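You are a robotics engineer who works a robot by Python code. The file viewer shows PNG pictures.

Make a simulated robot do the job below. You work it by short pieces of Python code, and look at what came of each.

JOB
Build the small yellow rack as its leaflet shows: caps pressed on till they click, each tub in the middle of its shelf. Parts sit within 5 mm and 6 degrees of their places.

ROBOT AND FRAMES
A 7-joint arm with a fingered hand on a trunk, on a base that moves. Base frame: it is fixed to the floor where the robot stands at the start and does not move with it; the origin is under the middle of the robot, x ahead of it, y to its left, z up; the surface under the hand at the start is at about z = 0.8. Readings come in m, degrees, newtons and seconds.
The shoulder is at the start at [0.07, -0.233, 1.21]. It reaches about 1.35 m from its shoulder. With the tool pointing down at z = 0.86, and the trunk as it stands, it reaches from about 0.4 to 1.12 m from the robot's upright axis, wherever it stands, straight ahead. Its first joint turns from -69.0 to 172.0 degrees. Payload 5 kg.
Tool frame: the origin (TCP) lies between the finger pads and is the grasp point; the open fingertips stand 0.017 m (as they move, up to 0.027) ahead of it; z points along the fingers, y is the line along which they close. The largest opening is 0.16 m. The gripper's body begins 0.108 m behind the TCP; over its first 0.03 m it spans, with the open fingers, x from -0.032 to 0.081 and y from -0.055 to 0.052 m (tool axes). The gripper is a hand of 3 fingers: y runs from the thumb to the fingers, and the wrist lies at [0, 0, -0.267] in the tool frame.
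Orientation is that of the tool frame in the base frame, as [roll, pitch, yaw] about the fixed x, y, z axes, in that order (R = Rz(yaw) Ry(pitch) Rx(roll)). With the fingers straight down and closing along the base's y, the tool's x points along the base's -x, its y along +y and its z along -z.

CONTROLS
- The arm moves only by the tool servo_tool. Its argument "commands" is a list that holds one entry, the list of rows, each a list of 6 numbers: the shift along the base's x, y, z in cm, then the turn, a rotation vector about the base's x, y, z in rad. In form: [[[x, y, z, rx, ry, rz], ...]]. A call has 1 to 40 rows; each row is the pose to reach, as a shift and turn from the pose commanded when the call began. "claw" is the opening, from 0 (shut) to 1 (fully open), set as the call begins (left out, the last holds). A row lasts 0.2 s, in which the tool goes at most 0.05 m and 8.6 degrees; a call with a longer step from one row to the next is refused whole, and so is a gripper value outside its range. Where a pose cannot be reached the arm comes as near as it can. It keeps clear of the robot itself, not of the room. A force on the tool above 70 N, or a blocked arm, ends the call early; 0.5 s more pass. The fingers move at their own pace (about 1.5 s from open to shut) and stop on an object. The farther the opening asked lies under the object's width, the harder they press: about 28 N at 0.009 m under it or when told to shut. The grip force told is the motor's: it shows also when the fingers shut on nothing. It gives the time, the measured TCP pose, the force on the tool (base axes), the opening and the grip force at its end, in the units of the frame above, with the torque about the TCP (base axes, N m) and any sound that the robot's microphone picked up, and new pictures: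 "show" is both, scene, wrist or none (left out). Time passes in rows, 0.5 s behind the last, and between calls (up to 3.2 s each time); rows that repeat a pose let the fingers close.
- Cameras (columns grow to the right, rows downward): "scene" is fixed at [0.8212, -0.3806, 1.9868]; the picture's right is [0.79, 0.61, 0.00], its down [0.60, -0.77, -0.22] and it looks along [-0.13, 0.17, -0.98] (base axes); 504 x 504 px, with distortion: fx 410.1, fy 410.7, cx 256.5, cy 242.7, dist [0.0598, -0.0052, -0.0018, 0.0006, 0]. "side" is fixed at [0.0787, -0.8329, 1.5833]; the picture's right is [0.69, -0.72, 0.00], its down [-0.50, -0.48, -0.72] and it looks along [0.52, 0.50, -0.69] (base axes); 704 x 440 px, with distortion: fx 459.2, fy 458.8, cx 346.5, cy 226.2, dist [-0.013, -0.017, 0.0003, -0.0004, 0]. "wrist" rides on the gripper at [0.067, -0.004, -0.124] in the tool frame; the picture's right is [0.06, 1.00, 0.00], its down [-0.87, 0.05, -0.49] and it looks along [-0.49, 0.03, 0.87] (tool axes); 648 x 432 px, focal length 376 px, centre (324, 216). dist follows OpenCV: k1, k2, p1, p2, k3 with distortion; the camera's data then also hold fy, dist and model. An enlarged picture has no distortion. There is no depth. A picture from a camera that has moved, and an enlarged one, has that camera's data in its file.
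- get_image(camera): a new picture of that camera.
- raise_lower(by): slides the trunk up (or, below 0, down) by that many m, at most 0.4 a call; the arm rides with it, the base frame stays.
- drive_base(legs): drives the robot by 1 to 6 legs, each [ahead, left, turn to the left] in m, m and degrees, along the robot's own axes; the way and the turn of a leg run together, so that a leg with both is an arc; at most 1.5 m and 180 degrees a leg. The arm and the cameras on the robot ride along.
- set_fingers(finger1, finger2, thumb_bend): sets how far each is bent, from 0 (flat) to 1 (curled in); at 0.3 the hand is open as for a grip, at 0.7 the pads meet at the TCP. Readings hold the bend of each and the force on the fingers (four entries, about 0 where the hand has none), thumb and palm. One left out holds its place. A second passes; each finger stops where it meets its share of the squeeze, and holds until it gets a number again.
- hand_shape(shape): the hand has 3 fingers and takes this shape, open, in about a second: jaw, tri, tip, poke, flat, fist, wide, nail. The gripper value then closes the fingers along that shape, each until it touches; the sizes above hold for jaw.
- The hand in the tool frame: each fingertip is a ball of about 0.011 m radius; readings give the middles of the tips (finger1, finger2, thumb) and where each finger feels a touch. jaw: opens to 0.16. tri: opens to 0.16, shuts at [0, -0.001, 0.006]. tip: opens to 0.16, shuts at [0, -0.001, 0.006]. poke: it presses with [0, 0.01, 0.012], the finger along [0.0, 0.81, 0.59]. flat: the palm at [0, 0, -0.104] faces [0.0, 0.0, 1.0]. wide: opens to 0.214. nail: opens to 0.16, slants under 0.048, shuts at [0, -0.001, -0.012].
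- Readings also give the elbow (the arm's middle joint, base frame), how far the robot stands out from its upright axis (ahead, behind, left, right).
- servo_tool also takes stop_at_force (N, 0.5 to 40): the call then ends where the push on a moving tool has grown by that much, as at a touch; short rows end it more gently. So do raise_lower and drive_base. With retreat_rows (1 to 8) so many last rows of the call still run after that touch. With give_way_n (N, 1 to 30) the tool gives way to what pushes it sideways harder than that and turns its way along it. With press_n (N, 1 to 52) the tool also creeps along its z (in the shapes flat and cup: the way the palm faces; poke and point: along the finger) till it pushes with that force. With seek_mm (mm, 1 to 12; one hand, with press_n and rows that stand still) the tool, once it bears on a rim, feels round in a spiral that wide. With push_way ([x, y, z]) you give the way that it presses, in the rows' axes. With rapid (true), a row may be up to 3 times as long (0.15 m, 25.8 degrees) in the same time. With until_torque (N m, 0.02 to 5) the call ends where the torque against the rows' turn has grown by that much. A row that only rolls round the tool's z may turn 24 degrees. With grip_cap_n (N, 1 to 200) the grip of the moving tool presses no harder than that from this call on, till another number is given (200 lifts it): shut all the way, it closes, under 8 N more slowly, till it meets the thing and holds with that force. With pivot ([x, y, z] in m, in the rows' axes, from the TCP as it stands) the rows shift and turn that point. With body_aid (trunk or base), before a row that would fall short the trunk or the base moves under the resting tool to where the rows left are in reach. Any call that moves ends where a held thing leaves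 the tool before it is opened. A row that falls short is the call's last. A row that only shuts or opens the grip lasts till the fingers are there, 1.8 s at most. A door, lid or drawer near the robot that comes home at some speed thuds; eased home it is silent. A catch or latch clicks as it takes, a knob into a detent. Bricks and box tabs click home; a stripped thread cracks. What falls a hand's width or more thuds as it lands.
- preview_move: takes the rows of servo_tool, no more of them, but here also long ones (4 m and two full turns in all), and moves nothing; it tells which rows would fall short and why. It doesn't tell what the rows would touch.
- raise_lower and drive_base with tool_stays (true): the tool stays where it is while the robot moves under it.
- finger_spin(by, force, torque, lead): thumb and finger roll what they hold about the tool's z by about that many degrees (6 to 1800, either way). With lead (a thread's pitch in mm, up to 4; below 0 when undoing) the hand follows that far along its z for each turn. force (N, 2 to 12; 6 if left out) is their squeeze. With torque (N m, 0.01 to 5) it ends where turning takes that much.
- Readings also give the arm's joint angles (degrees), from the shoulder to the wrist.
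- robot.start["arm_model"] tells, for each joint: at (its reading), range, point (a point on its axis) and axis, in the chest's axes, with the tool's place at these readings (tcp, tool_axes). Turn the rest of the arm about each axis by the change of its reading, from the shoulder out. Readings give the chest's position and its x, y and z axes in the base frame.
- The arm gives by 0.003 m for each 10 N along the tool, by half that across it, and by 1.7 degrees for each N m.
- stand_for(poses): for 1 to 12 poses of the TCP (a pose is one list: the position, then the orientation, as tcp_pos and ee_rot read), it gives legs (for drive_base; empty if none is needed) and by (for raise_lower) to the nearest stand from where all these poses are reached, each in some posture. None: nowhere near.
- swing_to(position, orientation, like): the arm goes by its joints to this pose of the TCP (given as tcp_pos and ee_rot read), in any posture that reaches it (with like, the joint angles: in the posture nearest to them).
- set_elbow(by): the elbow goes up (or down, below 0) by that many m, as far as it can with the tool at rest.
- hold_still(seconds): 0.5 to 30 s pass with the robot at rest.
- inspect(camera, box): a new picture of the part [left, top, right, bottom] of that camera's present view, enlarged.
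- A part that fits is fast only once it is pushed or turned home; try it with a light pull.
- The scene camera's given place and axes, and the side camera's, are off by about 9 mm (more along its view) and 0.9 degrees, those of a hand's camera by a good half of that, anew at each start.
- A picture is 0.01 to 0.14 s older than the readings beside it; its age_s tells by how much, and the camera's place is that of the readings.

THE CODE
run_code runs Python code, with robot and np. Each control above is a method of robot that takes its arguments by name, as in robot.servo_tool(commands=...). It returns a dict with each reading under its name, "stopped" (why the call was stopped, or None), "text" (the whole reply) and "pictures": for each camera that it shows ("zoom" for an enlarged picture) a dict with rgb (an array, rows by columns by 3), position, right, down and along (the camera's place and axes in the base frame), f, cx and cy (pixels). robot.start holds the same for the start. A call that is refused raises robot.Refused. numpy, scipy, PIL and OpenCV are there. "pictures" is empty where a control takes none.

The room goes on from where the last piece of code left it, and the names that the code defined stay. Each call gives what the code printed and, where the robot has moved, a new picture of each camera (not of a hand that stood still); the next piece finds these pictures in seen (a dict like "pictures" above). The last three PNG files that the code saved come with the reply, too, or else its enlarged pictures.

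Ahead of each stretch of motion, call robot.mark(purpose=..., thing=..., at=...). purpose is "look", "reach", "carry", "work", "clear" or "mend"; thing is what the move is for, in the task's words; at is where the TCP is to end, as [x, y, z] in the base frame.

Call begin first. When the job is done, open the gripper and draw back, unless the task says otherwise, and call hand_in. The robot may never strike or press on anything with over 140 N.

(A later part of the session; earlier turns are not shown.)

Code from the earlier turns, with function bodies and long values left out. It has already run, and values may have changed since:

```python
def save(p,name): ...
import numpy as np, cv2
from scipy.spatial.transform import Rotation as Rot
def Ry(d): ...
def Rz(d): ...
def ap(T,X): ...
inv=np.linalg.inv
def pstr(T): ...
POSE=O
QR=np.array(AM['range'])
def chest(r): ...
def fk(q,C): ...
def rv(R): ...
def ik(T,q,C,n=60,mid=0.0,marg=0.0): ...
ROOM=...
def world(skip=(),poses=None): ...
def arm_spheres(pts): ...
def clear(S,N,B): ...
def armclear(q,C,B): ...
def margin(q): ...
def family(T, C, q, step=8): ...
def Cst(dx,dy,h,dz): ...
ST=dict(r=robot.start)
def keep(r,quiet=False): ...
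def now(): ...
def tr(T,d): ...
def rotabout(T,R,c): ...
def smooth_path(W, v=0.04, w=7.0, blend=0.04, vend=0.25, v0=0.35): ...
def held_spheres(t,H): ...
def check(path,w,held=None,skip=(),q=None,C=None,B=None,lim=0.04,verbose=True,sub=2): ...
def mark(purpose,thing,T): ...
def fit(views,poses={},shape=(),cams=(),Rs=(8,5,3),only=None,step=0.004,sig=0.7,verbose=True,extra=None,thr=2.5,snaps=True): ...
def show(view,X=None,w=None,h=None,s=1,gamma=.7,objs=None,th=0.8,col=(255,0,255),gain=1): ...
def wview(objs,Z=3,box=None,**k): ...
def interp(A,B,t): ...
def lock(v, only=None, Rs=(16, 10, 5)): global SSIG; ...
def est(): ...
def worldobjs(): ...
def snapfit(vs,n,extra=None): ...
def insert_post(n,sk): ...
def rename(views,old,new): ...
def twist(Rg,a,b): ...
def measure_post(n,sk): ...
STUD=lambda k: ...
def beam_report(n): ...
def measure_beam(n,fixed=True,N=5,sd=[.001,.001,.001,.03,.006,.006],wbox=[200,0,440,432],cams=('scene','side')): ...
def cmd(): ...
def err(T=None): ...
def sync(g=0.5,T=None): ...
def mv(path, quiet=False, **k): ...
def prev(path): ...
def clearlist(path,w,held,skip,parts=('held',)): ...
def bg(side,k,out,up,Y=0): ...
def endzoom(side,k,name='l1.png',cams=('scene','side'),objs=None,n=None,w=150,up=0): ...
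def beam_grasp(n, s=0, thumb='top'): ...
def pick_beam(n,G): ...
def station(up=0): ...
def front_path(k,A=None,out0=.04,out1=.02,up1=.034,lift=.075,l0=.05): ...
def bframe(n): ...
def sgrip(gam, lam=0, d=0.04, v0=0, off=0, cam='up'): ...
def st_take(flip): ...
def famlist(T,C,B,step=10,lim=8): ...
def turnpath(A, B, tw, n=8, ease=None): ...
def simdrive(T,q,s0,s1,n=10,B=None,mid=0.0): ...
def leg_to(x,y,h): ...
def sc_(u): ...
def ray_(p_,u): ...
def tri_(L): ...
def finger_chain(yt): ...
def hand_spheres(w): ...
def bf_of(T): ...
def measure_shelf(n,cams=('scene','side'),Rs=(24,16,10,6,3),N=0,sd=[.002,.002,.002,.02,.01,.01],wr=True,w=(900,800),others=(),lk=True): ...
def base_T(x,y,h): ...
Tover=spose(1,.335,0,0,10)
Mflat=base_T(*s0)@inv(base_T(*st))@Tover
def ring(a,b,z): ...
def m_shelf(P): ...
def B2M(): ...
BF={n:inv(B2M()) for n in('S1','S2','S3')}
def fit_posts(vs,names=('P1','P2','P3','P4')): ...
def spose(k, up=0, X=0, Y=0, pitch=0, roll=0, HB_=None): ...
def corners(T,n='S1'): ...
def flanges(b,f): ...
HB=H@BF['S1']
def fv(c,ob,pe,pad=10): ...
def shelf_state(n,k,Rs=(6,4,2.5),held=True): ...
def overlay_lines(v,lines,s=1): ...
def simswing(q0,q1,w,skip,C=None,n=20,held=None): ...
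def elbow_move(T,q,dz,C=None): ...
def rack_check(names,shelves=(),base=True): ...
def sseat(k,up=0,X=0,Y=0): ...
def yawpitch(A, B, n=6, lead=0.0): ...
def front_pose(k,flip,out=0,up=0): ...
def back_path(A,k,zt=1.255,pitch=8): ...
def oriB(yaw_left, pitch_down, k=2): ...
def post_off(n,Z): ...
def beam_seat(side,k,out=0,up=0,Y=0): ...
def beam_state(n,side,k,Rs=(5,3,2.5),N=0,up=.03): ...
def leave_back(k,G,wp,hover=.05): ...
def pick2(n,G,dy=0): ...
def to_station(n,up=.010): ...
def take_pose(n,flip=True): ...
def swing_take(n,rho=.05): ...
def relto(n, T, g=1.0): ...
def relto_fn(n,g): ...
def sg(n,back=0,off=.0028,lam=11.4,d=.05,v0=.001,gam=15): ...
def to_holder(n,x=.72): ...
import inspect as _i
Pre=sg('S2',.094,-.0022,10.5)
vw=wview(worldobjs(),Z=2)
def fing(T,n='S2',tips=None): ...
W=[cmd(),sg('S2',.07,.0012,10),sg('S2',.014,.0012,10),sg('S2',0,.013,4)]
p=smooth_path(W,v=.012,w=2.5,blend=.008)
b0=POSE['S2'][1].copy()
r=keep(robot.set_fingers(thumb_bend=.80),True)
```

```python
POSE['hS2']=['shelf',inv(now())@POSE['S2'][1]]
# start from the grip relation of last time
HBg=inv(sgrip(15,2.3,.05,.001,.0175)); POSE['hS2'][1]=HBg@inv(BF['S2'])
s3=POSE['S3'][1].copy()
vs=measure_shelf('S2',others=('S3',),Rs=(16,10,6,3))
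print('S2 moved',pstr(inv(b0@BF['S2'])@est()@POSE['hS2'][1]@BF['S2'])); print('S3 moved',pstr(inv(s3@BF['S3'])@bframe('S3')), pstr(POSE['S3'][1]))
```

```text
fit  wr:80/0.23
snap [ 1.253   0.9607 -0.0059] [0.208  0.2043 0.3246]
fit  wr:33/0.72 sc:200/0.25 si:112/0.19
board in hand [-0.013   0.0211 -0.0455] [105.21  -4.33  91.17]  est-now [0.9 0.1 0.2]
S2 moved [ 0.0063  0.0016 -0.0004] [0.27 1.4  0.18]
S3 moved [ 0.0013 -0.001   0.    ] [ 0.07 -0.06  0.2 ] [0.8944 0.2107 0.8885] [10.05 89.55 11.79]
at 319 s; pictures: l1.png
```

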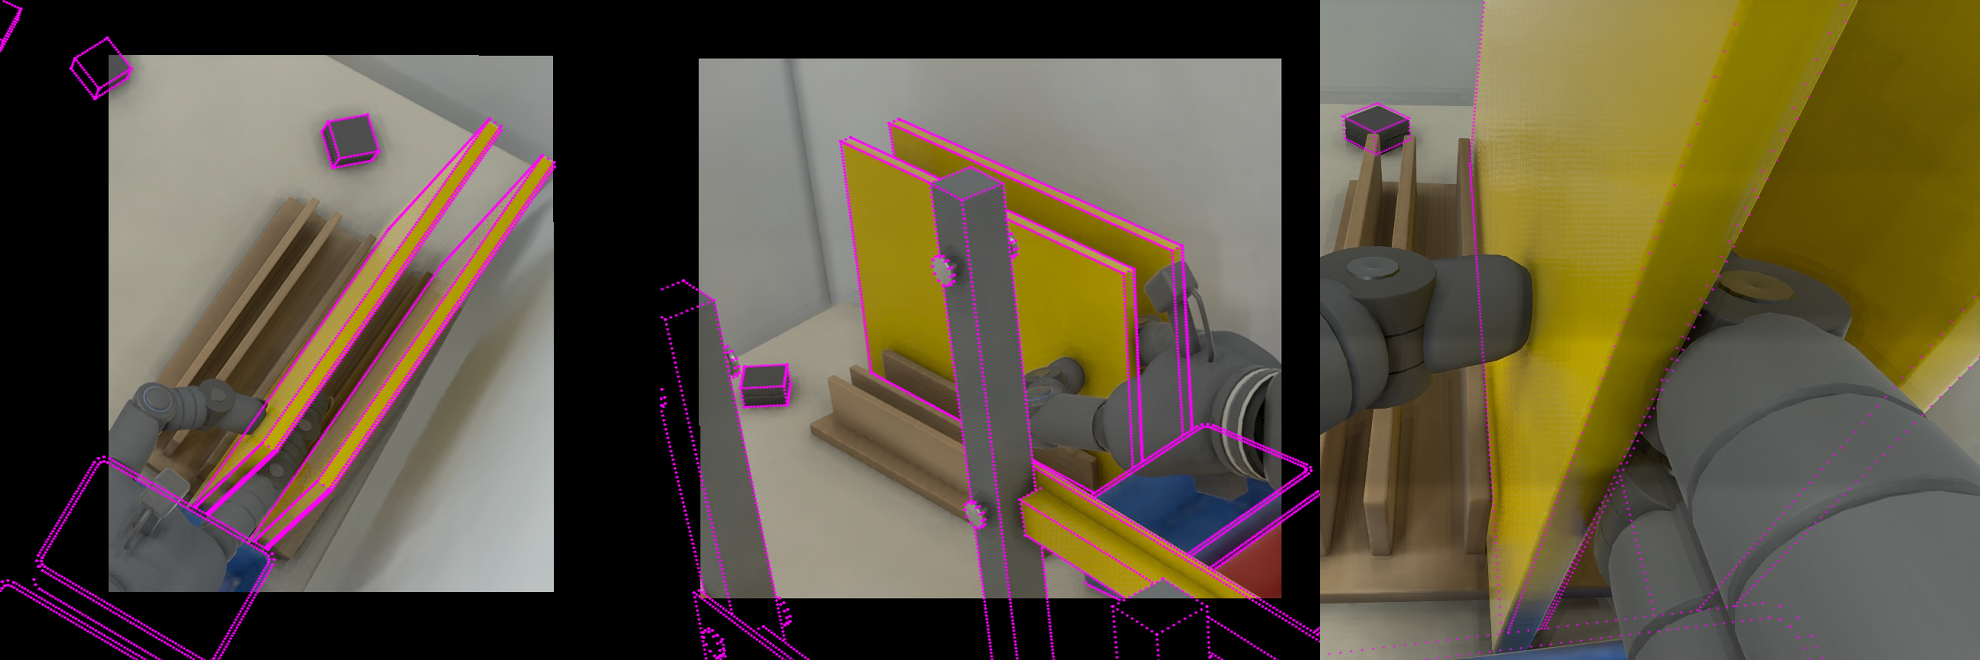

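```python
print('Tover',pstr(Tover),'Mflat',pstr(Mflat)); print('HB old',pstr(HB))
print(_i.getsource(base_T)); 
HBold=HB.copy()
s0=ST['r']['robot x, y, heading']; print(s0)
Mf=base_T(*s0)@inv(base_T(-.08,0,20))@Tover; print(pstr(Mf))
H=POSE['hS2'][1].copy(); G=cmd()
def show_board(p,H,n='S2'):
    for i,T in enumerate(p):
        c=ap(T@H,[[x*.08,y*.127,.005] for x in(-1,1) for y in(-1,1)]); print(i,T[:3,3].round(3),'minz %.3f maxx %.3f'%(c[:,2].min(),c[:,0].max()),'tilt %.0f'%np.degrees(np.arccos((T@H@BF[n])[2,0])))
print(pstr(inv(G)@Mf), np.degrees(np.linalg.norm(rv(Mf[:3,:3]@G[:3,:3].T))))
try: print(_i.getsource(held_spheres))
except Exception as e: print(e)
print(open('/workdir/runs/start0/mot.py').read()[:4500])
```

```text
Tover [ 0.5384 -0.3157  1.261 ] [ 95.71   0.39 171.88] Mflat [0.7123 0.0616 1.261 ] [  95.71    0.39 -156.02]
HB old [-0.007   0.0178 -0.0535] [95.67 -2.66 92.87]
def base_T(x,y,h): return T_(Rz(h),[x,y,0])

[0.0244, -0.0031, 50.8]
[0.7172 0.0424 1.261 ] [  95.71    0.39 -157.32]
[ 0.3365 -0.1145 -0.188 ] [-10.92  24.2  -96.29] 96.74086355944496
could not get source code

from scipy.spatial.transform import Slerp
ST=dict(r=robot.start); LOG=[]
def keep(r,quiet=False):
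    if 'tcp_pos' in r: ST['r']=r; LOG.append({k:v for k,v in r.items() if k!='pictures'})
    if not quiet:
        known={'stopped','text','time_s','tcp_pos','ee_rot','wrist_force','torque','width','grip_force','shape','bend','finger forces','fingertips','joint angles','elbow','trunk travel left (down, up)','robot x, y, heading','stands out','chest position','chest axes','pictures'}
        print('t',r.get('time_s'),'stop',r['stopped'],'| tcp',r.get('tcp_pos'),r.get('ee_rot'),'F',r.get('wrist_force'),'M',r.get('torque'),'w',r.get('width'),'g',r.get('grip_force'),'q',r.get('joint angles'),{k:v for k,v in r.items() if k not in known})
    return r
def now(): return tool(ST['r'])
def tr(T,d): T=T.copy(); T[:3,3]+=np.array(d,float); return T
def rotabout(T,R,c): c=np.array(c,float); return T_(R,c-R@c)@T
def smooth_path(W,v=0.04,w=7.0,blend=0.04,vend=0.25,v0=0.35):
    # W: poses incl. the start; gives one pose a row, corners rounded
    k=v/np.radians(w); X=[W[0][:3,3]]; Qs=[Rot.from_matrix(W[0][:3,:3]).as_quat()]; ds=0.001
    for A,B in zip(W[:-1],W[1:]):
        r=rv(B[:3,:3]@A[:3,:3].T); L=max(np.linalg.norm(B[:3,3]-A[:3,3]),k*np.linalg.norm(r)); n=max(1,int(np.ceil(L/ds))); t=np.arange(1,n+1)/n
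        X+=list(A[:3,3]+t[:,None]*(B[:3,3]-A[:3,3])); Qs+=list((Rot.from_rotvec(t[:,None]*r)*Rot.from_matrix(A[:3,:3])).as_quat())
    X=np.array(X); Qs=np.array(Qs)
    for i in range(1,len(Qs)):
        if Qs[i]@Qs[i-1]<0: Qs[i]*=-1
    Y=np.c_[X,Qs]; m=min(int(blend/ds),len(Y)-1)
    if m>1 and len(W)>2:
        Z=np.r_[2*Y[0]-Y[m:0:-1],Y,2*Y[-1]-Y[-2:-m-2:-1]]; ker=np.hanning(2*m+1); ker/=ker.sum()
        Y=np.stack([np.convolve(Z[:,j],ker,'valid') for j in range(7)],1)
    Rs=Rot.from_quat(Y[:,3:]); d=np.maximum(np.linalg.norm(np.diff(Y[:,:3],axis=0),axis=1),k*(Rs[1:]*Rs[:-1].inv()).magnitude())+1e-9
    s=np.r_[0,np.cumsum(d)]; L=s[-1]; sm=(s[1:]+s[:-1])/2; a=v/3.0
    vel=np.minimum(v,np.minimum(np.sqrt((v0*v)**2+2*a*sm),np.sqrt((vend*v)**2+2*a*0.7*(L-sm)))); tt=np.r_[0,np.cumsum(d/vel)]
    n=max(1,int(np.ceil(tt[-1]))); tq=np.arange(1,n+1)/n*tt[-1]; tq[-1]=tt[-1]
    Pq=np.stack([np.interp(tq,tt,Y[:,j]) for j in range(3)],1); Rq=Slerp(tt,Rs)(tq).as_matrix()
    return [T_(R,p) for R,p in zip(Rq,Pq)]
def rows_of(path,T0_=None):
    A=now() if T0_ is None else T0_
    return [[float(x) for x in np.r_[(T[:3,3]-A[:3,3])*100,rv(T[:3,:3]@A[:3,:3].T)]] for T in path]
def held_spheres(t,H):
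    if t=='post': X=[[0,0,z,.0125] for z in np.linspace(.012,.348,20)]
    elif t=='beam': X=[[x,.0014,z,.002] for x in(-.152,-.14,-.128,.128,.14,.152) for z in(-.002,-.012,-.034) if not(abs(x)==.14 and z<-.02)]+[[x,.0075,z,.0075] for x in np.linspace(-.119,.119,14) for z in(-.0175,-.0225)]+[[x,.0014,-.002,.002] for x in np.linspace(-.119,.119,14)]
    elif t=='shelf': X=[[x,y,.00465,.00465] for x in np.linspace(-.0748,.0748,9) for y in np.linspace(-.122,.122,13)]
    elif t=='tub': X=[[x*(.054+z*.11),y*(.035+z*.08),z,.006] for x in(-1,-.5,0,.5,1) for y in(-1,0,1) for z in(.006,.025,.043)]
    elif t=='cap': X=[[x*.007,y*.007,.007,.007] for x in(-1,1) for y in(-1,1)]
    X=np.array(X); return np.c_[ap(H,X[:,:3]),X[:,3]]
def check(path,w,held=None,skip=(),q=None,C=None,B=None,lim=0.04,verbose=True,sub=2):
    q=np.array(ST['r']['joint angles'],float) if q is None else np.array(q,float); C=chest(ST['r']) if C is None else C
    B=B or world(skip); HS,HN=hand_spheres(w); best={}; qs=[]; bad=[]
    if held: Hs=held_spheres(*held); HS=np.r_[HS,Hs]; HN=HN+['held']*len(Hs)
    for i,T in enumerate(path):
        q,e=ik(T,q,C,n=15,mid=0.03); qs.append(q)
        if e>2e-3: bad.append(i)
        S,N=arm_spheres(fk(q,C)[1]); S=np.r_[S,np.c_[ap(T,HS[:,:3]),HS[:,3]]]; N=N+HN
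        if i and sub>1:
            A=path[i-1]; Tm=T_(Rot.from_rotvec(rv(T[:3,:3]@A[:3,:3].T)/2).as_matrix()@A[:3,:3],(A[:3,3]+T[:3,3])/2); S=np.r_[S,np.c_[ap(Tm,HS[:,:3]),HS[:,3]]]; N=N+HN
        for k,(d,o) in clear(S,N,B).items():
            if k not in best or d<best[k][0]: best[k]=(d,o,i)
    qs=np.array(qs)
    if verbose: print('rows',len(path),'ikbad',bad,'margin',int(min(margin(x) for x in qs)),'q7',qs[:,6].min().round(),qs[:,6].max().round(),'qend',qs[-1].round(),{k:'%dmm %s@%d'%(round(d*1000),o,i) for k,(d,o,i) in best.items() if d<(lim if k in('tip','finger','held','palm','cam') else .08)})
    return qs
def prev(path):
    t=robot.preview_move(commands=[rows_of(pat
at 319 s; pictures: none, as the robot has not moved
```

```python
H=POSE['hS2'][1].copy()
# the board as it will hang after a few degrees of swivel
Hs=rotabout(H,Ry(6),[0,.018,0]); print(pstr(Hs@BF['S2']))
if abs(Rot.from_matrix((Hs@BF['S2'])[:3,:3]).as_euler('xyz',degrees=True)[0]-99)>2: Hs=rotabout(H,Ry(-6),[0,.018,0]); print(pstr(Hs@BF['S2']))
HB=Hs@BF['S2']
Tov=spose(2,up=.22,Y=.005,pitch=10); print(pstr(Tov))
Mf=base_T(*s0)@inv(base_T(-.08,0,20))@Tov; print(pstr(Mf))
def mk(a=.062,f=.45,d=(-.045,-.01,.17)):
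    A=tr(G,[0,0,a]); Bm=interp(G,Mf,f); Bm[:3,3]=G[:3,3]+d
    return smooth_path([G,A,Bm,Mf],v=.046,w=8.2,blend=.03,v0=.5)
for a in((.062,.45,(-.045,-.01,.17)),(.065,.5,(-.06,-.01,.16)),(.065,.55,(-.07,-.015,.17))):
    p=mk(*a); print(a); qs=check(p,.0,held=('shelf',Hs),skip=('S2',)); clearlist(p[:9],.0,('shelf',Hs),('S2',),('held',)); clearlist(p[:9],.0,('shelf',Hs),('S2',),('tip','finger','palm','cam'))
show_board(p,Hs)
```

```text
[-0.0177  0.0211 -0.0439] [111.23  -4.43  90.71]
[-0.0081  0.0211 -0.0466] [99.2  -4.19 91.62]
[ 0.5408 -0.3192  1.2435] [ 95.7    3.2  169.52]
[0.7211 0.0406 1.2435] [  95.7     3.2  -159.68]
(0.062, 0.45, (-0.045, -0.01, 0.17))
rows 15 ikbad [] margin 25 q7 68.0 160.0 qend [ 41. 109. -90. 119.  30.  51.  68.] {'finger': '15mm S3@0', 'tip': '23mm S3@0', 'flange': '74mm red@0', 'held': '2mm blue@0', 'fore': '77mm leaf@0'}
0:held/blue 2  1:held/S3 33  2:held/S3 30  3:held/S3 27  4:held/S3 25  5:held/S3 29  6:held/S3 48  7:held/S3 82  8:held/back 93
0:finger/S3 15  1:finger/S3 17  2:finger/S3 25  3:finger/S3 41  4:finger/S3 61  5:finger/S3 83  6:palm/back 101  7:cam/P4s2 104  8:cam/P4s2 89
(0.065, 0.5, (-0.06, -0.01, 0.16))
rows 15 ikbad [] margin 25 q7 68.0 160.0 qend [ 41. 109. -90. 119.  30.  51.  68.] {'finger': '15mm S3@0', 'tip': '23mm S3@0', 'flange': '74mm red@0', 'held': '2mm blue@0', 'fore': '77mm leaf@0'}
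0:held/blue 2  1:held/S3 34  2:held/S3 32  3:held/S3 31  4:held/S3 31  5:held/S3 31  6:held/S3 40  7:held/S3 63  8:held/back 98
0:finger/S3 15  1:finger/S3 17  2:finger/S3 26  3:finger/S3 40  4:finger/S3 57  5:finger/S3 77  6:finger/S3 97  7:cam/P4s2 101  8:cam/P4s2 84
(0.065, 0.55, (-0.07, -0.015, 0.17))
rows 15 ikbad [] margin 25 q7 68.0 160.0 qend [ 41. 109. -90. 119.  30.  51.  68.] {'finger': '15mm S3@0', 'tip': '23mm S3@0', 'flange': '74mm red@0', 'held': '2mm blue@0', 'fore': '77mm leaf@0'}
0:held/blue 2  1:held/S3 34  2:held/S3 33  3:held/S3 32  4:held/S3 33  5:held/S3 34  6:held/S3 43  7:held/S3 62  8:held/S3 95
0:finger/S3 15  1:finger/S3 18  2:finger/S3 27  3:finger/S3 41  4:finger/S3 59  5:finger/S3 79  6:finger/S3 99  7:cam/P4s2 99  8:cam/P4s2 82
0 [0.842 0.132 0.92 ] minz 0.820 maxx 0.863 tilt 92
1 [0.838 0.131 0.96 ] minz 0.862 maxx 0.860 tilt 89
2 [0.828 0.129 0.976] minz 0.886 maxx 0.862 tilt 82
3 [0.817 0.127 0.991] minz 0.910 maxx 0.863 tilt 74
4 [0.807 0.125 1.007] minz 0.934 maxx 0.863 tilt 66
5 [0.796 0.123 1.023] minz 0.958 maxx 0.862 tilt 59
6 [0.786 0.12  1.039] minz 0.982 maxx 0.861 tilt 51
7 [0.775 0.118 1.054] minz 1.005 maxx 0.857 tilt 44
8 [0.766 0.108 1.082] minz 1.040 maxx 0.853 tilt 36
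9 [0.756 0.094 1.116] minz 1.081 maxx 0.848 tilt 29
10 [0.747 0.08  1.15 ] minz 1.120 maxx 0.841 tilt 21
11 [0.738 0.066 1.183] minz 1.159 maxx 0.833 tilt 15
12 [0.73  0.054 1.211] minz 1.190 maxx 0.824 tilt 11
13 [0.725 0.046 1.231] minz 1.212 maxx 0.817 tilt 10
14 [0.721 0.041 1.244] minz 1.226 maxx 0.813 tilt 10
at 319 s; pictures: none, as the robot has not moved
```

```python
p=mk(.068,.5,(-.06,-.01,.165))
mark('carry','shelf for level 2',spose(2))
if prev(p):
    r=mv(p); print(r['fingertips'],r['finger forces'],r['elbow'])
```

```text
preview: every row is in reach
t 322.6 stop None | tcp [0.7222, 0.0412, 1.2423] err [ 1.1  0.6 -1.2] [-0.36  0.08 -0.34] F [-0.6, -0.2, -2.6] M [-0.17, -0.09, 0.0] w 0.0244 g 19.4 q [56, 110, -99, 119, 20, 52, 64] {'touch': [[0.0153, 0.0253, -0.0522], [-0.015, 0.0264, -0.0463], [-0.0009, 0.0138, -0.0058]]}
[[0.0154, 0.0307, 0.0195], [-0.0148, 0.0327, 0.0196], [-0.0002, 0.0058, -0.0059]] [9.1, 9.2, 0.0, 0.0, 20.6, 0.0] [0.5832, -0.5409, 1.5958]
at 323 s; pictures: scene, wrist, side
```

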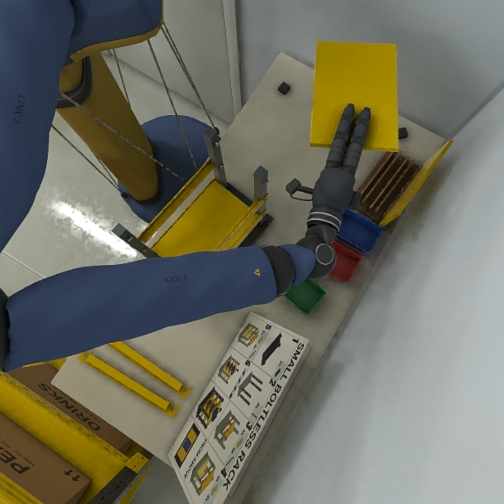

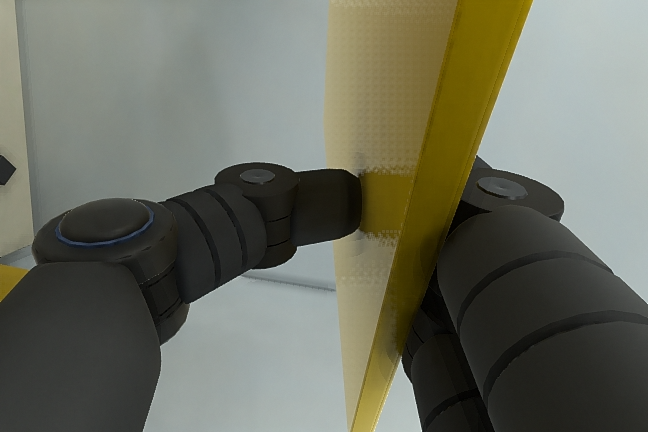

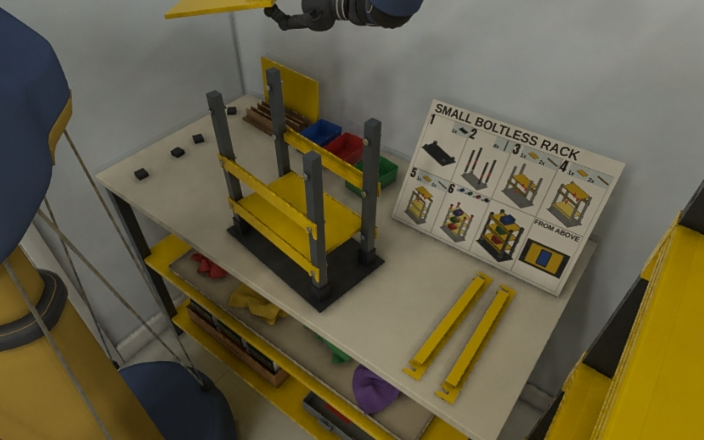

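```python
POSE['hS2'][1]=Hs.copy(); s3=POSE['S3'][1].copy()
vs=measure_shelf('S2',Rs=(24,16,10,6,3),lk=False,w=(1100,900))
H=POSE['hS2'][1].copy(); HB=H@BF['S2']
ob=[k for k in worldobjs() if k!='S2']; pe=ap(POSE['S3'][1],[[x,y,0] for x in(-.095,.095) for y in(-.145,.145)])
v2=[fv(c,ob,pe) for c in('scene','side')]; fit(v2,{'S3':'full'},only=['S3'],Rs=(24,16,10,6,3)); print('S3 moved',pstr(inv(s3@BF['S3'])@bframe('S3')))
save(np.hstack([show(v,pe.mean(0),700,700,661/700)[:660,:660] for v in v2]),'l2.png')
def ridecheck(T,s0,s1,w,held,skip,n=12):
    leg=leg_to(*s1); out=[]; th=np.radians(leg[2]); q=np.array(ST['r']['joint angles']); C=chest(ST['r']); B=world(skip)
    for t in np.linspace(0,1,n+1):
        a=th*t; A=np.array([[np.sin(a),-(1-np.cos(a))],[1-np.cos(a),np.sin(a)]])/th if abs(th)>1e-3 else np.eye(2)*t
        d=Rz(s0[2])[:2,:2]@A@np.array(leg[:2]); D=base_T(s0[0]+d[0],s0[1]+d[1],s0[2]+np.degrees(a))@inv(base_T(*s0)); out.append(D@T)
        S,N=arm_spheres(fk(q,D@C)[1]); c=clear(S,N,B); print('%.2f'%t,(D@T)[:3,3].round(3),{k:(int(d*1000),o) for k,(d,o) in c.items() if d<.1},end=' | ')
        clearlist([D@T],w,held,skip,('held','tip','finger','palm','cam','flange','wrist'))
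    return out
o=ridecheck(now(),s0,(-.08,0,20),0,('shelf',H),('S2',))
```

```text
fit  wr:27/0.29 sc:128/0.26 si:89/0.15
board in hand [-0.0114  0.0217 -0.0478] [102.46  -2.85  88.56]  est-now [ 0.5 -1.   0.4]
fit  sc:72/0.30 si:70/0.66
S3 moved [-0.0028 -0.0095  0.0021] [-0.09  0.78 -1.24]
0.00 [0.722 0.041 1.242] {} | 0:cam/P4 89
0.08 [0.715 0.008 1.242] {} | 0:cam/P4 84
0.17 [ 0.706 -0.025  1.242] {} | 0:cam/P4 87
0.25 [ 0.696 -0.057  1.242] {'wrist': (99, 'P3')} | 0:finger/P4 74
0.33 [ 0.684 -0.089  1.242] {'wrist': (86, 'P3')} | 0:finger/P4 64
0.42 [ 0.671 -0.12   1.242] {'wrist': (76, 'P3')} | 0:finger/P4 59
0.50 [ 0.657 -0.151  1.242] {'wrist': (77, 'P3')} | 0:wrist/P3 63
0.58 [ 0.641 -0.181  1.242] {'wrist': (89, 'P3')} | 0:palm/P3 46
0.67 [ 0.623 -0.211  1.242] {} | 0:palm/P3 32
0.75 [ 0.605 -0.239  1.242] {'elbow': (91, 'unit')} | 0:palm/P3 29
0.83 [ 0.585 -0.267  1.242] {'fore': (80, 'sidecam'), 'elbow': (64, 'sidecam')} | 0:palm/P3 34
0.92 [ 0.564 -0.293  1.242] {'fore': (41, 'sidecam'), 'elbow': (25, 'sidecam'), 'upper': (85, 'sidecam')} | 0:finger/P3 41
1.00 [ 0.542 -0.319  1.242] {'fore': (9, 'sidecam'), 'elbow': (-6, 'sidecam'), 'upper': (67, 'sidecam')} | 0:finger/P1 48
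at 323 s; pictures: l1.png, l2.png
```

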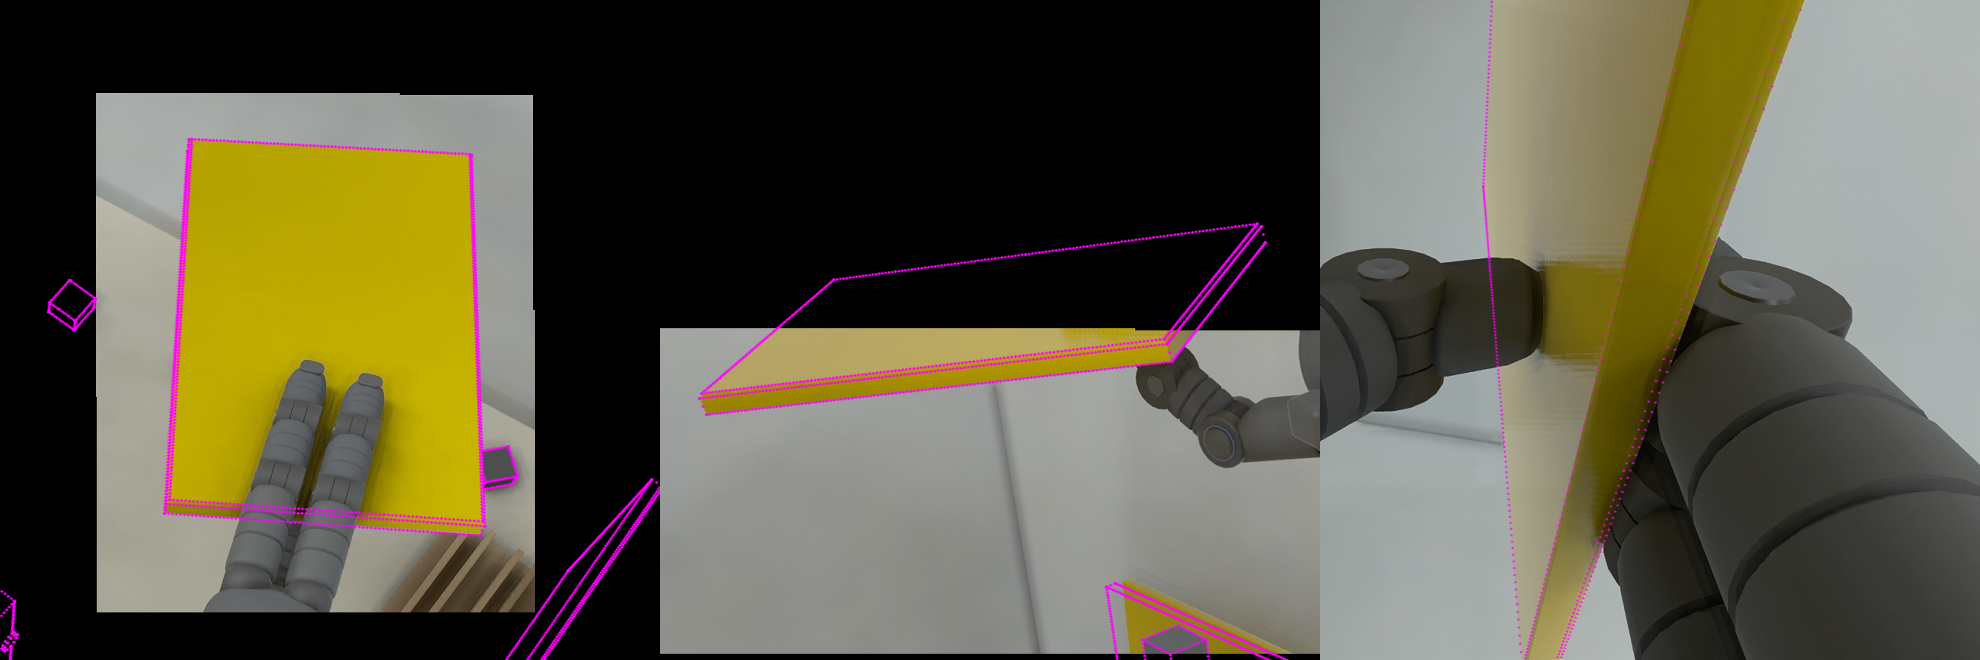

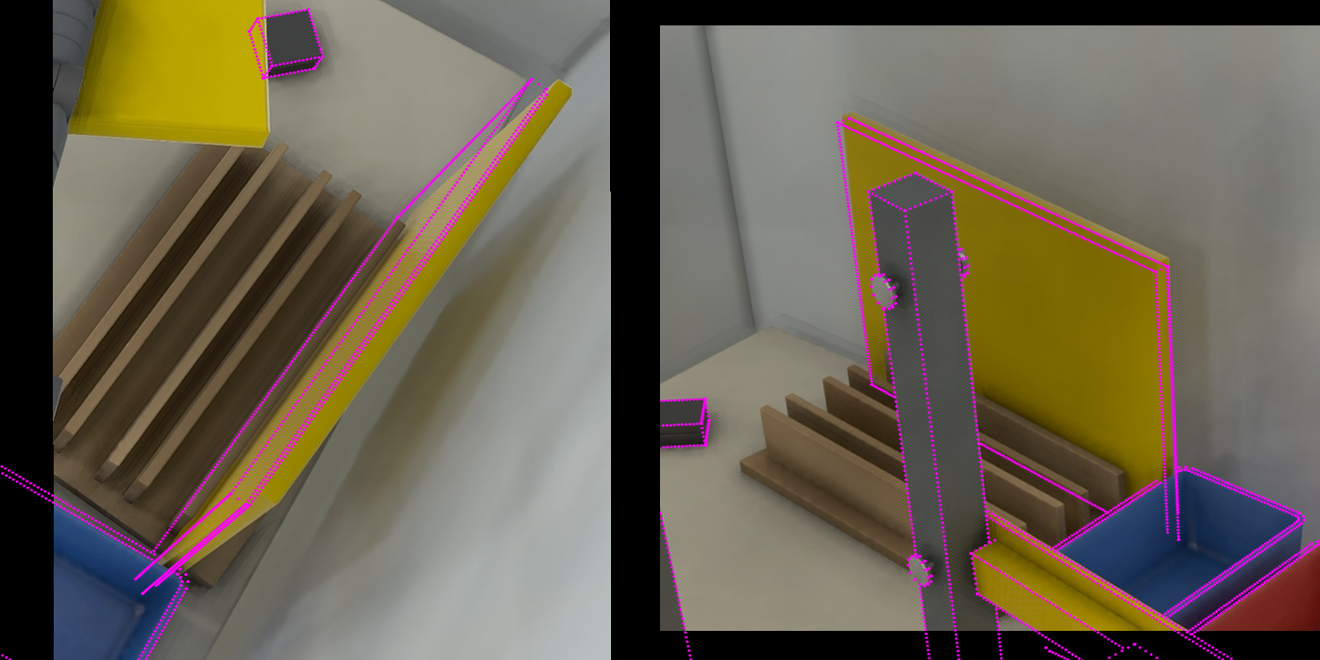

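```python
best=None
for lean,dx in((5,0),(7,.002),(3,.004),(9,0)):
    Bf=s3@BF['S3']; c=ap(Bf,[0,0,-.08]); POSE['S3'][1]=tr(rotabout(s3,Rot.from_rotvec(np.radians(lean)*Bf[:3,1]).as_matrix(),c),[dx,0,0])
    f=fit(v2,{'S3':'full'},only=['S3'],Rs=(10,6,3)); e=np.concatenate(f['r']); sc=(np.abs(e)<.8).sum(); print(sc,'S3 moved',pstr(inv(s3@BF['S3'])@bframe('S3')))
    if best is None or sc>best[0]: best=(sc,POSE['S3'][1].copy())
POSE['S3'][1]=best[1]
print(ap(POSE['S3'][1],[[x,y,0] for x in(-.08,.08) for y in(-.127,.127)]).round(4))
save(np.hstack([show(v,pe.mean(0),700,700,1.3,gamma=.55,th=.5)[:900,:900] for v in v2]),'l2.png')
save(np.hstack([show(v,pe.mean(0),700,700,1.3,gamma=.55,objs=[])[:900,:900] for v in v2]),'l1.png')
```

```text
fit  sc:120/0.42 si:102/0.29
193 S3 moved [ 0.0049 -0.0012  0.0005] [-0.15  2.49 -1.17]
fit  sc:75/0.47 si:60/0.29
95 S3 moved [ 0.0101  0.0021 -0.0015] [ 0.04  5.87 -1.05]
fit  sc:119/0.39 si:102/0.29
178 S3 moved [ 0.005  -0.0012  0.0005] [-0.12  2.43 -1.16]
fit  sc:76/0.54 si:48/0.23
78 S3 moved [ 0.0074 -0.0015 -0.0013] [ 0.05  7.72 -1.04]
[[0.906  0.0829 0.969 ]
 [0.9035 0.3369 0.9688]
 [0.9003 0.0827 0.8091]
 [0.8978 0.3367 0.8089]]
at 323 s; pictures: l2.png, l1.png
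```

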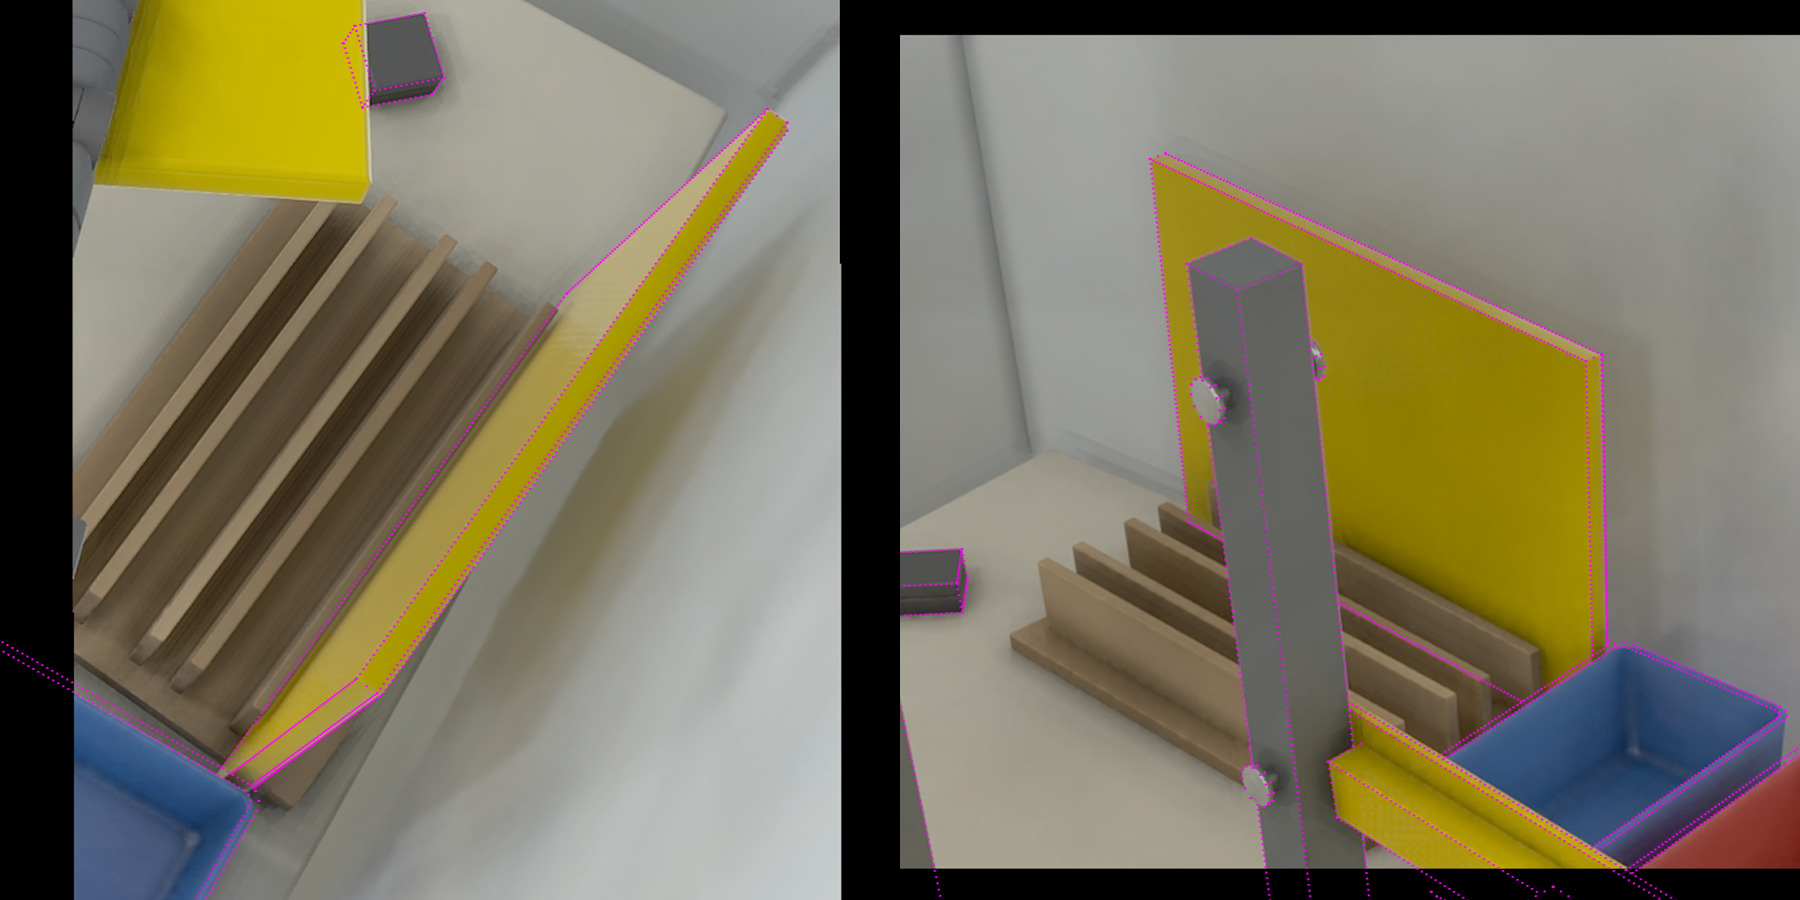

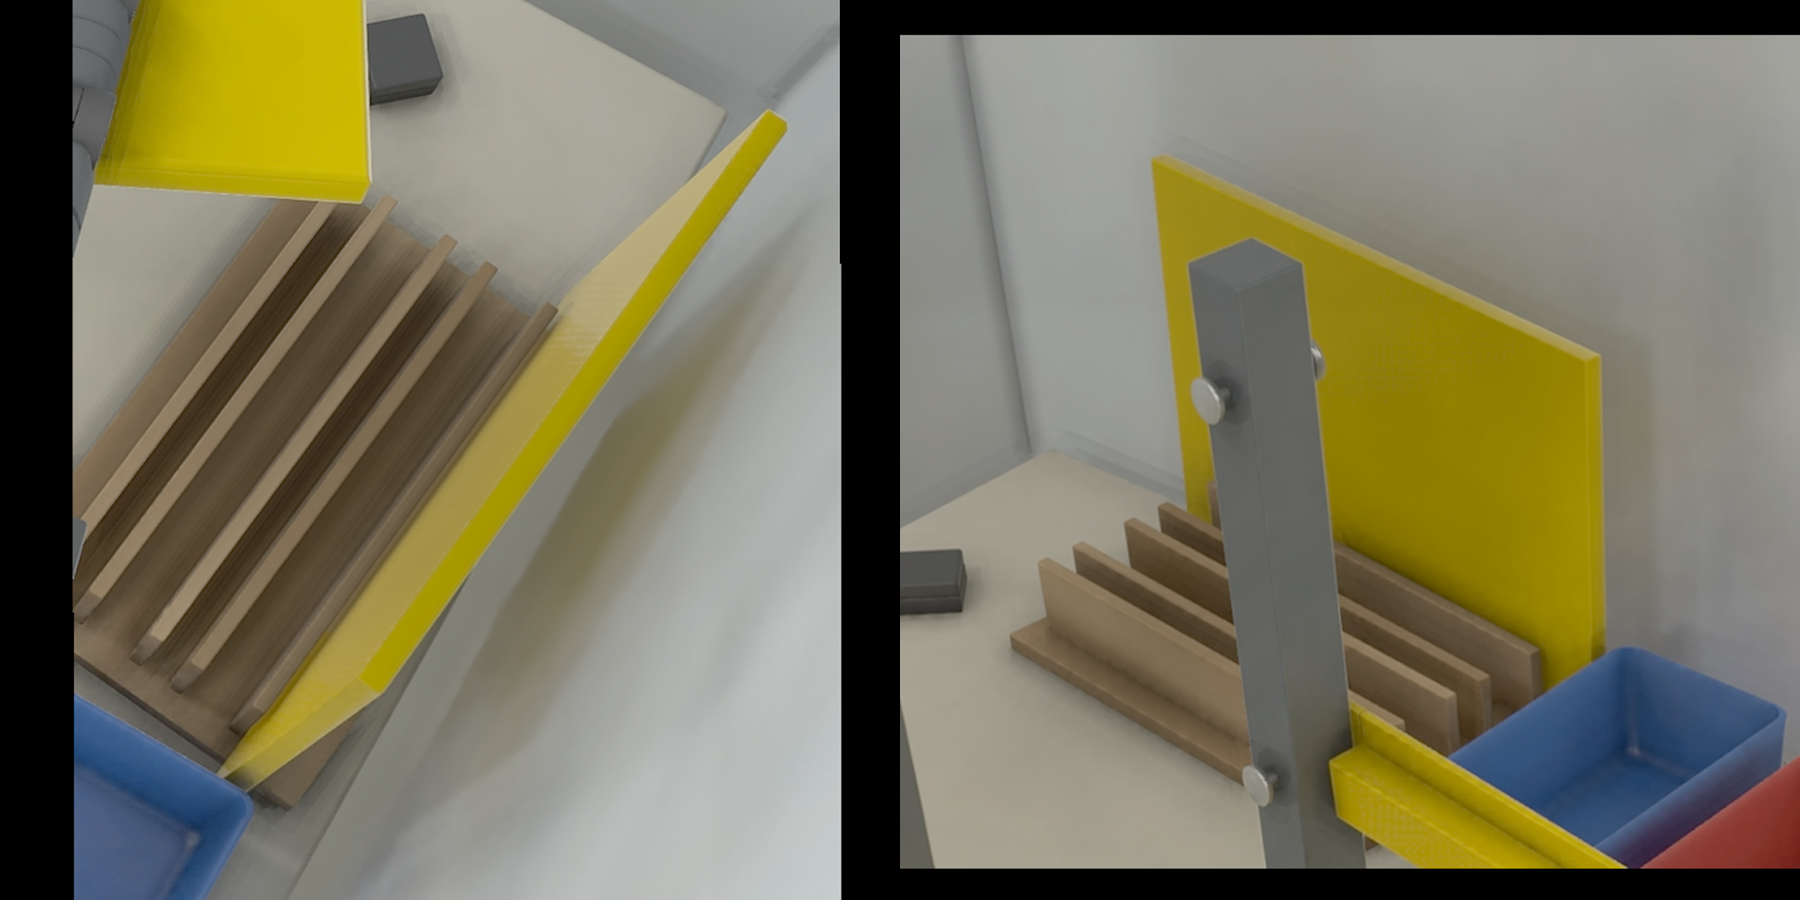

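```python
q0=np.array(ST['r']['joint angles']); C0_=chest(ST['r'])
def ride_min(T,s0,s1,w,held,skip,n=12):
    leg=leg_to(*s1); th=np.radians(leg[2]); B=world(skip); HS,HN=hand_spheres(w)
    if held: Hs_=held_spheres(*held); HS=np.r_[HS,Hs_]; HN=HN+['held']*len(Hs_)
    best={}; q=np.array(ST['r']['joint angles']); C=chest(ST['r'])
    for t in np.linspace(0,1,n+1):
        a=th*t; A=np.array([[np.sin(a),-(1-np.cos(a))],[1-np.cos(a),np.sin(a)]])/th if abs(th)>1e-3 else np.eye(2)*t
        d=Rz(s0[2])[:2,:2]@A@np.array(leg[:2]); D=base_T(s0[0]+d[0],s0[1]+d[1],s0[2]+np.degrees(a))@inv(base_T(*s0))
        S,N=arm_spheres(fk(q,D@C)[1]); S=np.r_[S,np.c_[ap(D@T,HS[:,:3]),HS[:,3]]]; N=N+HN
        for k,(d_,o) in clear(S,N,B).items():
            if k not in best or d_<best[k][0]: best[k]=(d_,o)
    return D,{k:(int(d*1000),o) for k,(d,o) in best.items() if d<.07}
for s1 in((-.08,0,20),(-.08,0,26),(-.08,0,32),(-.04,0,22),(-.04,0,28),(-.12,0,26),(-.12,0,32),(-.16,0,30)):
    D,c=ride_min(now(),s0,s1,0,('shelf',H),('S2',)); print(s1,(D@now())[:3,3].round(3),c)
    W=[D@now(),spose(2,up=.22,X=.005,pitch=12),spose(2,up=.05,X=.005,pitch=17),spose(2,up=.012),spose(2),tr(spose(2),-.088*POSE['base'][1][:3,1])]
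    p=smooth_path(W,v=.04,w=7,blend=.01); qs=check(p,0,q=q0,C=D@C0_,lim=.0)
```

```text
(-0.08, 0, 20) [ 0.542 -0.319  1.242] {'wrist': (62, 'P3'), 'flange': (49, 'P3'), 'held': (51, 'P2'), 'finger': (35, 'P3'), 'palm': (29, 'P3'), 'cam': (63, 'P1'), 'fore': (9, 'sidecam'), 'tip': (59, 'P4'), 'elbow': (-6, 'sidecam'), 'upper': (67, 'sidecam')}
rows 12 ikbad [] margin 3 q7 57.0 93.0 qend [  26.   83. -104.   85.   80.   54.   93.] {'fore': '7mm sidecam@0', 'elbow': '-9mm sidecam@0', 'upper': '67mm sidecam@0', 'flange': '66mm P1@4'}
(-0.08, 0, 26) [ 0.572 -0.252  1.242] {'wrist': (55, 'P3'), 'flange': (49, 'P3'), 'held': (55, 'P2'), 'finger': (45, 'P3'), 'palm': (31, 'P3'), 'cam': (61, 'P1'), 'tip': (53, 'P4'), 'elbow': (65, 'sidecam')}
rows 13 ikbad [] margin 0 q7 59.0 94.0 qend [-29.  83. -51.  84.  84.  54.  94.] {'fore': '49mm sidecam@2', 'elbow': '33mm sidecam@2', 'flange': '66mm P1@5'}
(-0.08, 0, 32) [ 0.595 -0.183  1.242] {'wrist': (50, 'P3'), 'flange': (49, 'P3'), 'held': (66, 'P2'), 'finger': (42, 'P4'), 'palm': (40, 'P3'), 'tip': (44, 'P4')}
rows 15 ikbad [] margin 0 q7 60.0 95.0 qend [-62.  76. -16.  84.  84.  58.  95.] {'elbow': '77mm sidecam@4', 'wrist': '71mm P3@0', 'flange': '52mm P3@0'}
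(-0.04, 0, 22) [ 0.593 -0.297  1.242] {'wrist': (68, 'P3'), 'flange': (51, 'P3'), 'held': (55, 'P2'), 'finger': (24, 'P3'), 'palm': (29, 'P3'), 'cam': (68, 'P1'), 'fore': (60, 'sidecam'), 'tip': (69, 'P3'), 'elbow': (44, 'sidecam')}
rows 13 ikbad [] margin 0 q7 55.0 90.0 qend [ 12.  85. -96.  88.  84.  53.  90.] {'fore': '36mm sidecam@1', 'elbow': '20mm sidecam@1', 'flange': '66mm P1@5'}
(-0.04, 0, 28) [ 0.62  -0.23   1.242] {'wrist': (63, 'P3'), 'flange': (49, 'P3'), 'held': (65, 'P4'), 'finger': (49, 'P3'), 'palm': (30, 'P3'), 'tip': (63, 'P4')}
rows 14 ikbad [] margin 0 q7 56.0 90.0 qend [-55.  81. -28.  87.  84.  56.  90.] {'elbow': '69mm sidecam@3', 'flange': '58mm P3@0'}
(-0.12, 0, 26) [ 0.532 -0.252  1.242] {'wrist': (52, 'P3'), 'flange': (49, 'P3'), 'held': (57, 'P2'), 'finger': (42, 'P4'), 'palm': (37, 'P3'), 'cam': (60, 'P1'), 'fore': (52, 'sidecam'), 'tip': (44, 'P4'), 'elbow': (36, 'sidecam')}
rows 13 ikbad [] margin 0 q7 62.0 98.0 qend [-17.  82. -59.  80.  84.  54.  98.] {'fore': '35mm sidecam@1', 'elbow': '19mm sidecam@1', 'flange': '66mm P1@5'}
(-0.12, 0, 32) [ 0.555 -0.183  1.242] {'wrist': (47, 'P3'), 'flange': (52, 'P3'), 'held': (66, 'P2'), 'finger': (33, 'P4'), 'palm': (50, 'P3'), 'cam': (69, 'P1'), 'tip': (40, 'P4')}
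rows 15 ikbad [] margin 0 q7 64.0 99.0 qend [-55.  76. -20.  80.  83.  58.  99.] {'fore': '73mm sidecam@3', 'elbow': '57mm sidecam@3', 'flange': '62mm P3@0'}
(-0.16, 0, 30) [ 0.508 -0.206  1.242] {'wrist': (47, 'P3'), 'flange': (52, 'P1'), 'held': (66, 'P2'), 'finger': (30, 'P4'), 'palm': (37, 'P1'), 'cam': (67, 'P1'), 'tip': (39, 'P4'), 'elbow': (59, 'sidecam')}
rows 14 ikbad [] margin 0 q7 66.0 103.0 qend [-37.  78. -35.  76.  83.  57. 103.] {'fore': '48mm sidecam@3', 'elbow': '32mm sidecam@3', 'flange': '56mm P1@0'}
at 323 s; pictures: none, as the robot has not moved
```

```python
print(QR.T); print(ROOM['sidecam'][0][:3,3],ROOM['sidecam'][1])
Bw=world(('S2',)); Ey=POSE['base'][1][:3,1]
keyp=[spose(2,up=.22,X=.005,pitch=12),spose(2,up=.05,X=.005,pitch=17),spose(2),tr(spose(2),-.088*Ey+[0,0,.009])]
res=[]
for dz in(.2,.3):
  for x in(-.28,-.2,-.12,-.04):
    for h in(0,10,20):
        C=Cst(x,0,h,dz); row=[]
        q=np.array([50,90,-110,90,60,50,80.])
        for T in keyp:
            q,e=ik(T,q,C,n=40,mid=.03)
            if e>2e-3: row.append('   --   '); continue
            fam=family(T,C,q,8); sc=[(min(min(margin(p_),25)/25,min(armclear(p_,C,Bw),.06)/.06),i) for i,p_ in enumerate(fam)]; pb=fam[max(sc)[1]]
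            row.append('%3d/%3d z%.2f'%(margin(pb),armclear(pb,C,Bw)*1000,fk(pb,C)[1][3][2])); q=pb
        print(dz,x,h,row,q.round())
```

```text
[[ -66.  -23. -147.    2.  -84. -115. -172.]
 [ 170.  147.  147.  144.   84.  115.  172.]]
[ 0.0787 -0.8329  1.5833] [0.01 0.01 0.01]
0.2 -0.28 0 [' 28/141 z1.21', ' 25/151 z1.16', ' 26/154 z1.09', ' 28/123 z1.15'] [ 35.  55. -37.  69. -56.  63.  25.]
0.2 -0.28 10 [' 28/141 z1.21', ' 25/151 z1.16', ' 29/153 z1.09', ' 27/122 z1.14'] [ 13.  61. -12.  73. -57.  63.  25.]
0.2 -0.28 20 [' 25/ 99 z1.61', ' 26/122 z1.52', '   --   ', '   --   '] [-66. 106.  -9.  81.  84.  39. 108.]
0.2 -0.2 0 [' 29/122 z1.19', ' 25/143 z1.14', ' 25/156 z1.06', ' 28/118 z1.12'] [ 19.  57. -21.  81. -56.  59.  27.]
0.2 -0.2 10 [' 28/ 76 z1.62', ' 20/ 59 z1.47', '   --   ', '   --   '] [-66. 105.   3.  90.  73.  53. 103.]
0.2 -0.2 20 [' 26/104 z1.64', ' 28/143 z1.56', ' 26/154 z1.07', ' 30/123 z1.14'] [-29.  58.  28.  86. -54.  62.  27.]
0.2 -0.12 0 [' 27/117 z1.16', ' 28/125 z1.14', ' 27/156 z1.05', ' 25/114 z1.10'] [  3.  57.  -5.  90. -59.  56.  26.]
0.2 -0.12 10 [' 25/103 z1.66', ' 25/ 69 z1.39', ' 41/116 z1.18', ' 25/116 z1.11'] [-20.  56.  18.  93. -58.  58.  26.]
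0.2 -0.12 20 [' 25/128 z1.67', ' 29/152 z1.58', ' 25/108 z1.39', ' 15/101 z1.39'] [  63.   93. -128.   93.   69.   57.   93.]
0.2 -0.04 0 [' 21/ 87 z1.66', ' 21/ 60 z1.53', '   --   ', '   --   '] [-66. 108.   1. 102.  63.  55.  87.]
0.2 -0.04 10 [' 19/167 z1.70', ' 25/137 z1.60', ' 30/155 z1.08', ' 28/117 z1.13'] [-34.  54.  28. 101. -56.  59.  26.]
0.2 -0.04 20 [' 18/182 z1.71', ' 24/148 z1.60', ' 25/ 92 z1.41', ' 17/ 84 z1.41'] [  57.   98. -128.  100.   67.   59.   85.]
0.3 -0.28 0 [' 26/160 z1.26', ' 27/150 z1.24', ' 30/150 z1.19', ' 27/128 z1.23'] [ 40.  51. -50.  56. -57.  70.  14.]
0.3 -0.28 10 [' 29/154 z1.27', ' 25/151 z1.23', ' 26/152 z1.18', ' 30/128 z1.23'] [ 20.  59. -29.  62. -54.  70.  17.]
0.3 -0.28 20 [' 26/104 z1.64', '  0/111 z1.53', '   --   ', ' 29/129 z1.24'] [ -5.  62.  -3.  65. -55.  70.  15.]
0.3 -0.2 0 [' 25/145 z1.24', ' 26/152 z1.21', ' 28/154 z1.16', ' 25/119 z1.21'] [ 24.  54. -33.  69. -59.  64.  15.]
0.3 -0.2 10 [' 29/141 z1.25', ' 26/152 z1.21', ' 26/154 z1.16', ' 30/123 z1.22'] [  1.  60. -12.  74. -53.  65.  18.]
0.3 -0.2 20 [' 28/116 z1.67', ' 26/100 z1.55', ' 29/152 z1.17', ' 27/123 z1.23'] [-21.  58.  13.  76. -56.  66.  15.]
0.3 -0.12 0 [' 30/124 z1.24', ' 25/151 z1.20', ' 27/156 z1.14', ' 30/118 z1.21'] [  9.  58. -21.  81. -54.  62.  18.]
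0.3 -0.12 10 [' 25/142 z1.69', '  7/ 69 z1.54', '   --   ', '   --   '] [-66.  93.   6.  98.  40.  54.  72.]
0.3 -0.12 20 [' 27/147 z1.70', ' 26/145 z1.59', ' 25/154 z1.16', ' 29/121 z1.23'] [-35.  55.  23.  85. -54.  65.  16.]
0.3 -0.04 0 [' 25/ 84 z1.67', '   --   ', '   --   ', '   --   '] [-66.  96.  10. 103.  38.  62.  71.]
0.3 -0.04 10 [' 23/131 z1.72', ' 28/ 75 z1.56', ' 26/156 z1.16', ' 25/114 z1.21'] [-27.  55.  15.  91. -59.  61.  13.]
0.3 -0.04 20 [' 22/146 z1.73', ' 28/130 z1.61', ' 25/155 z1.17', ' 23/116 z1.23'] [-43.  49.  31.  91. -60.  63.  10.]
at 323 s; pictures: none, as the robot has not moved
```

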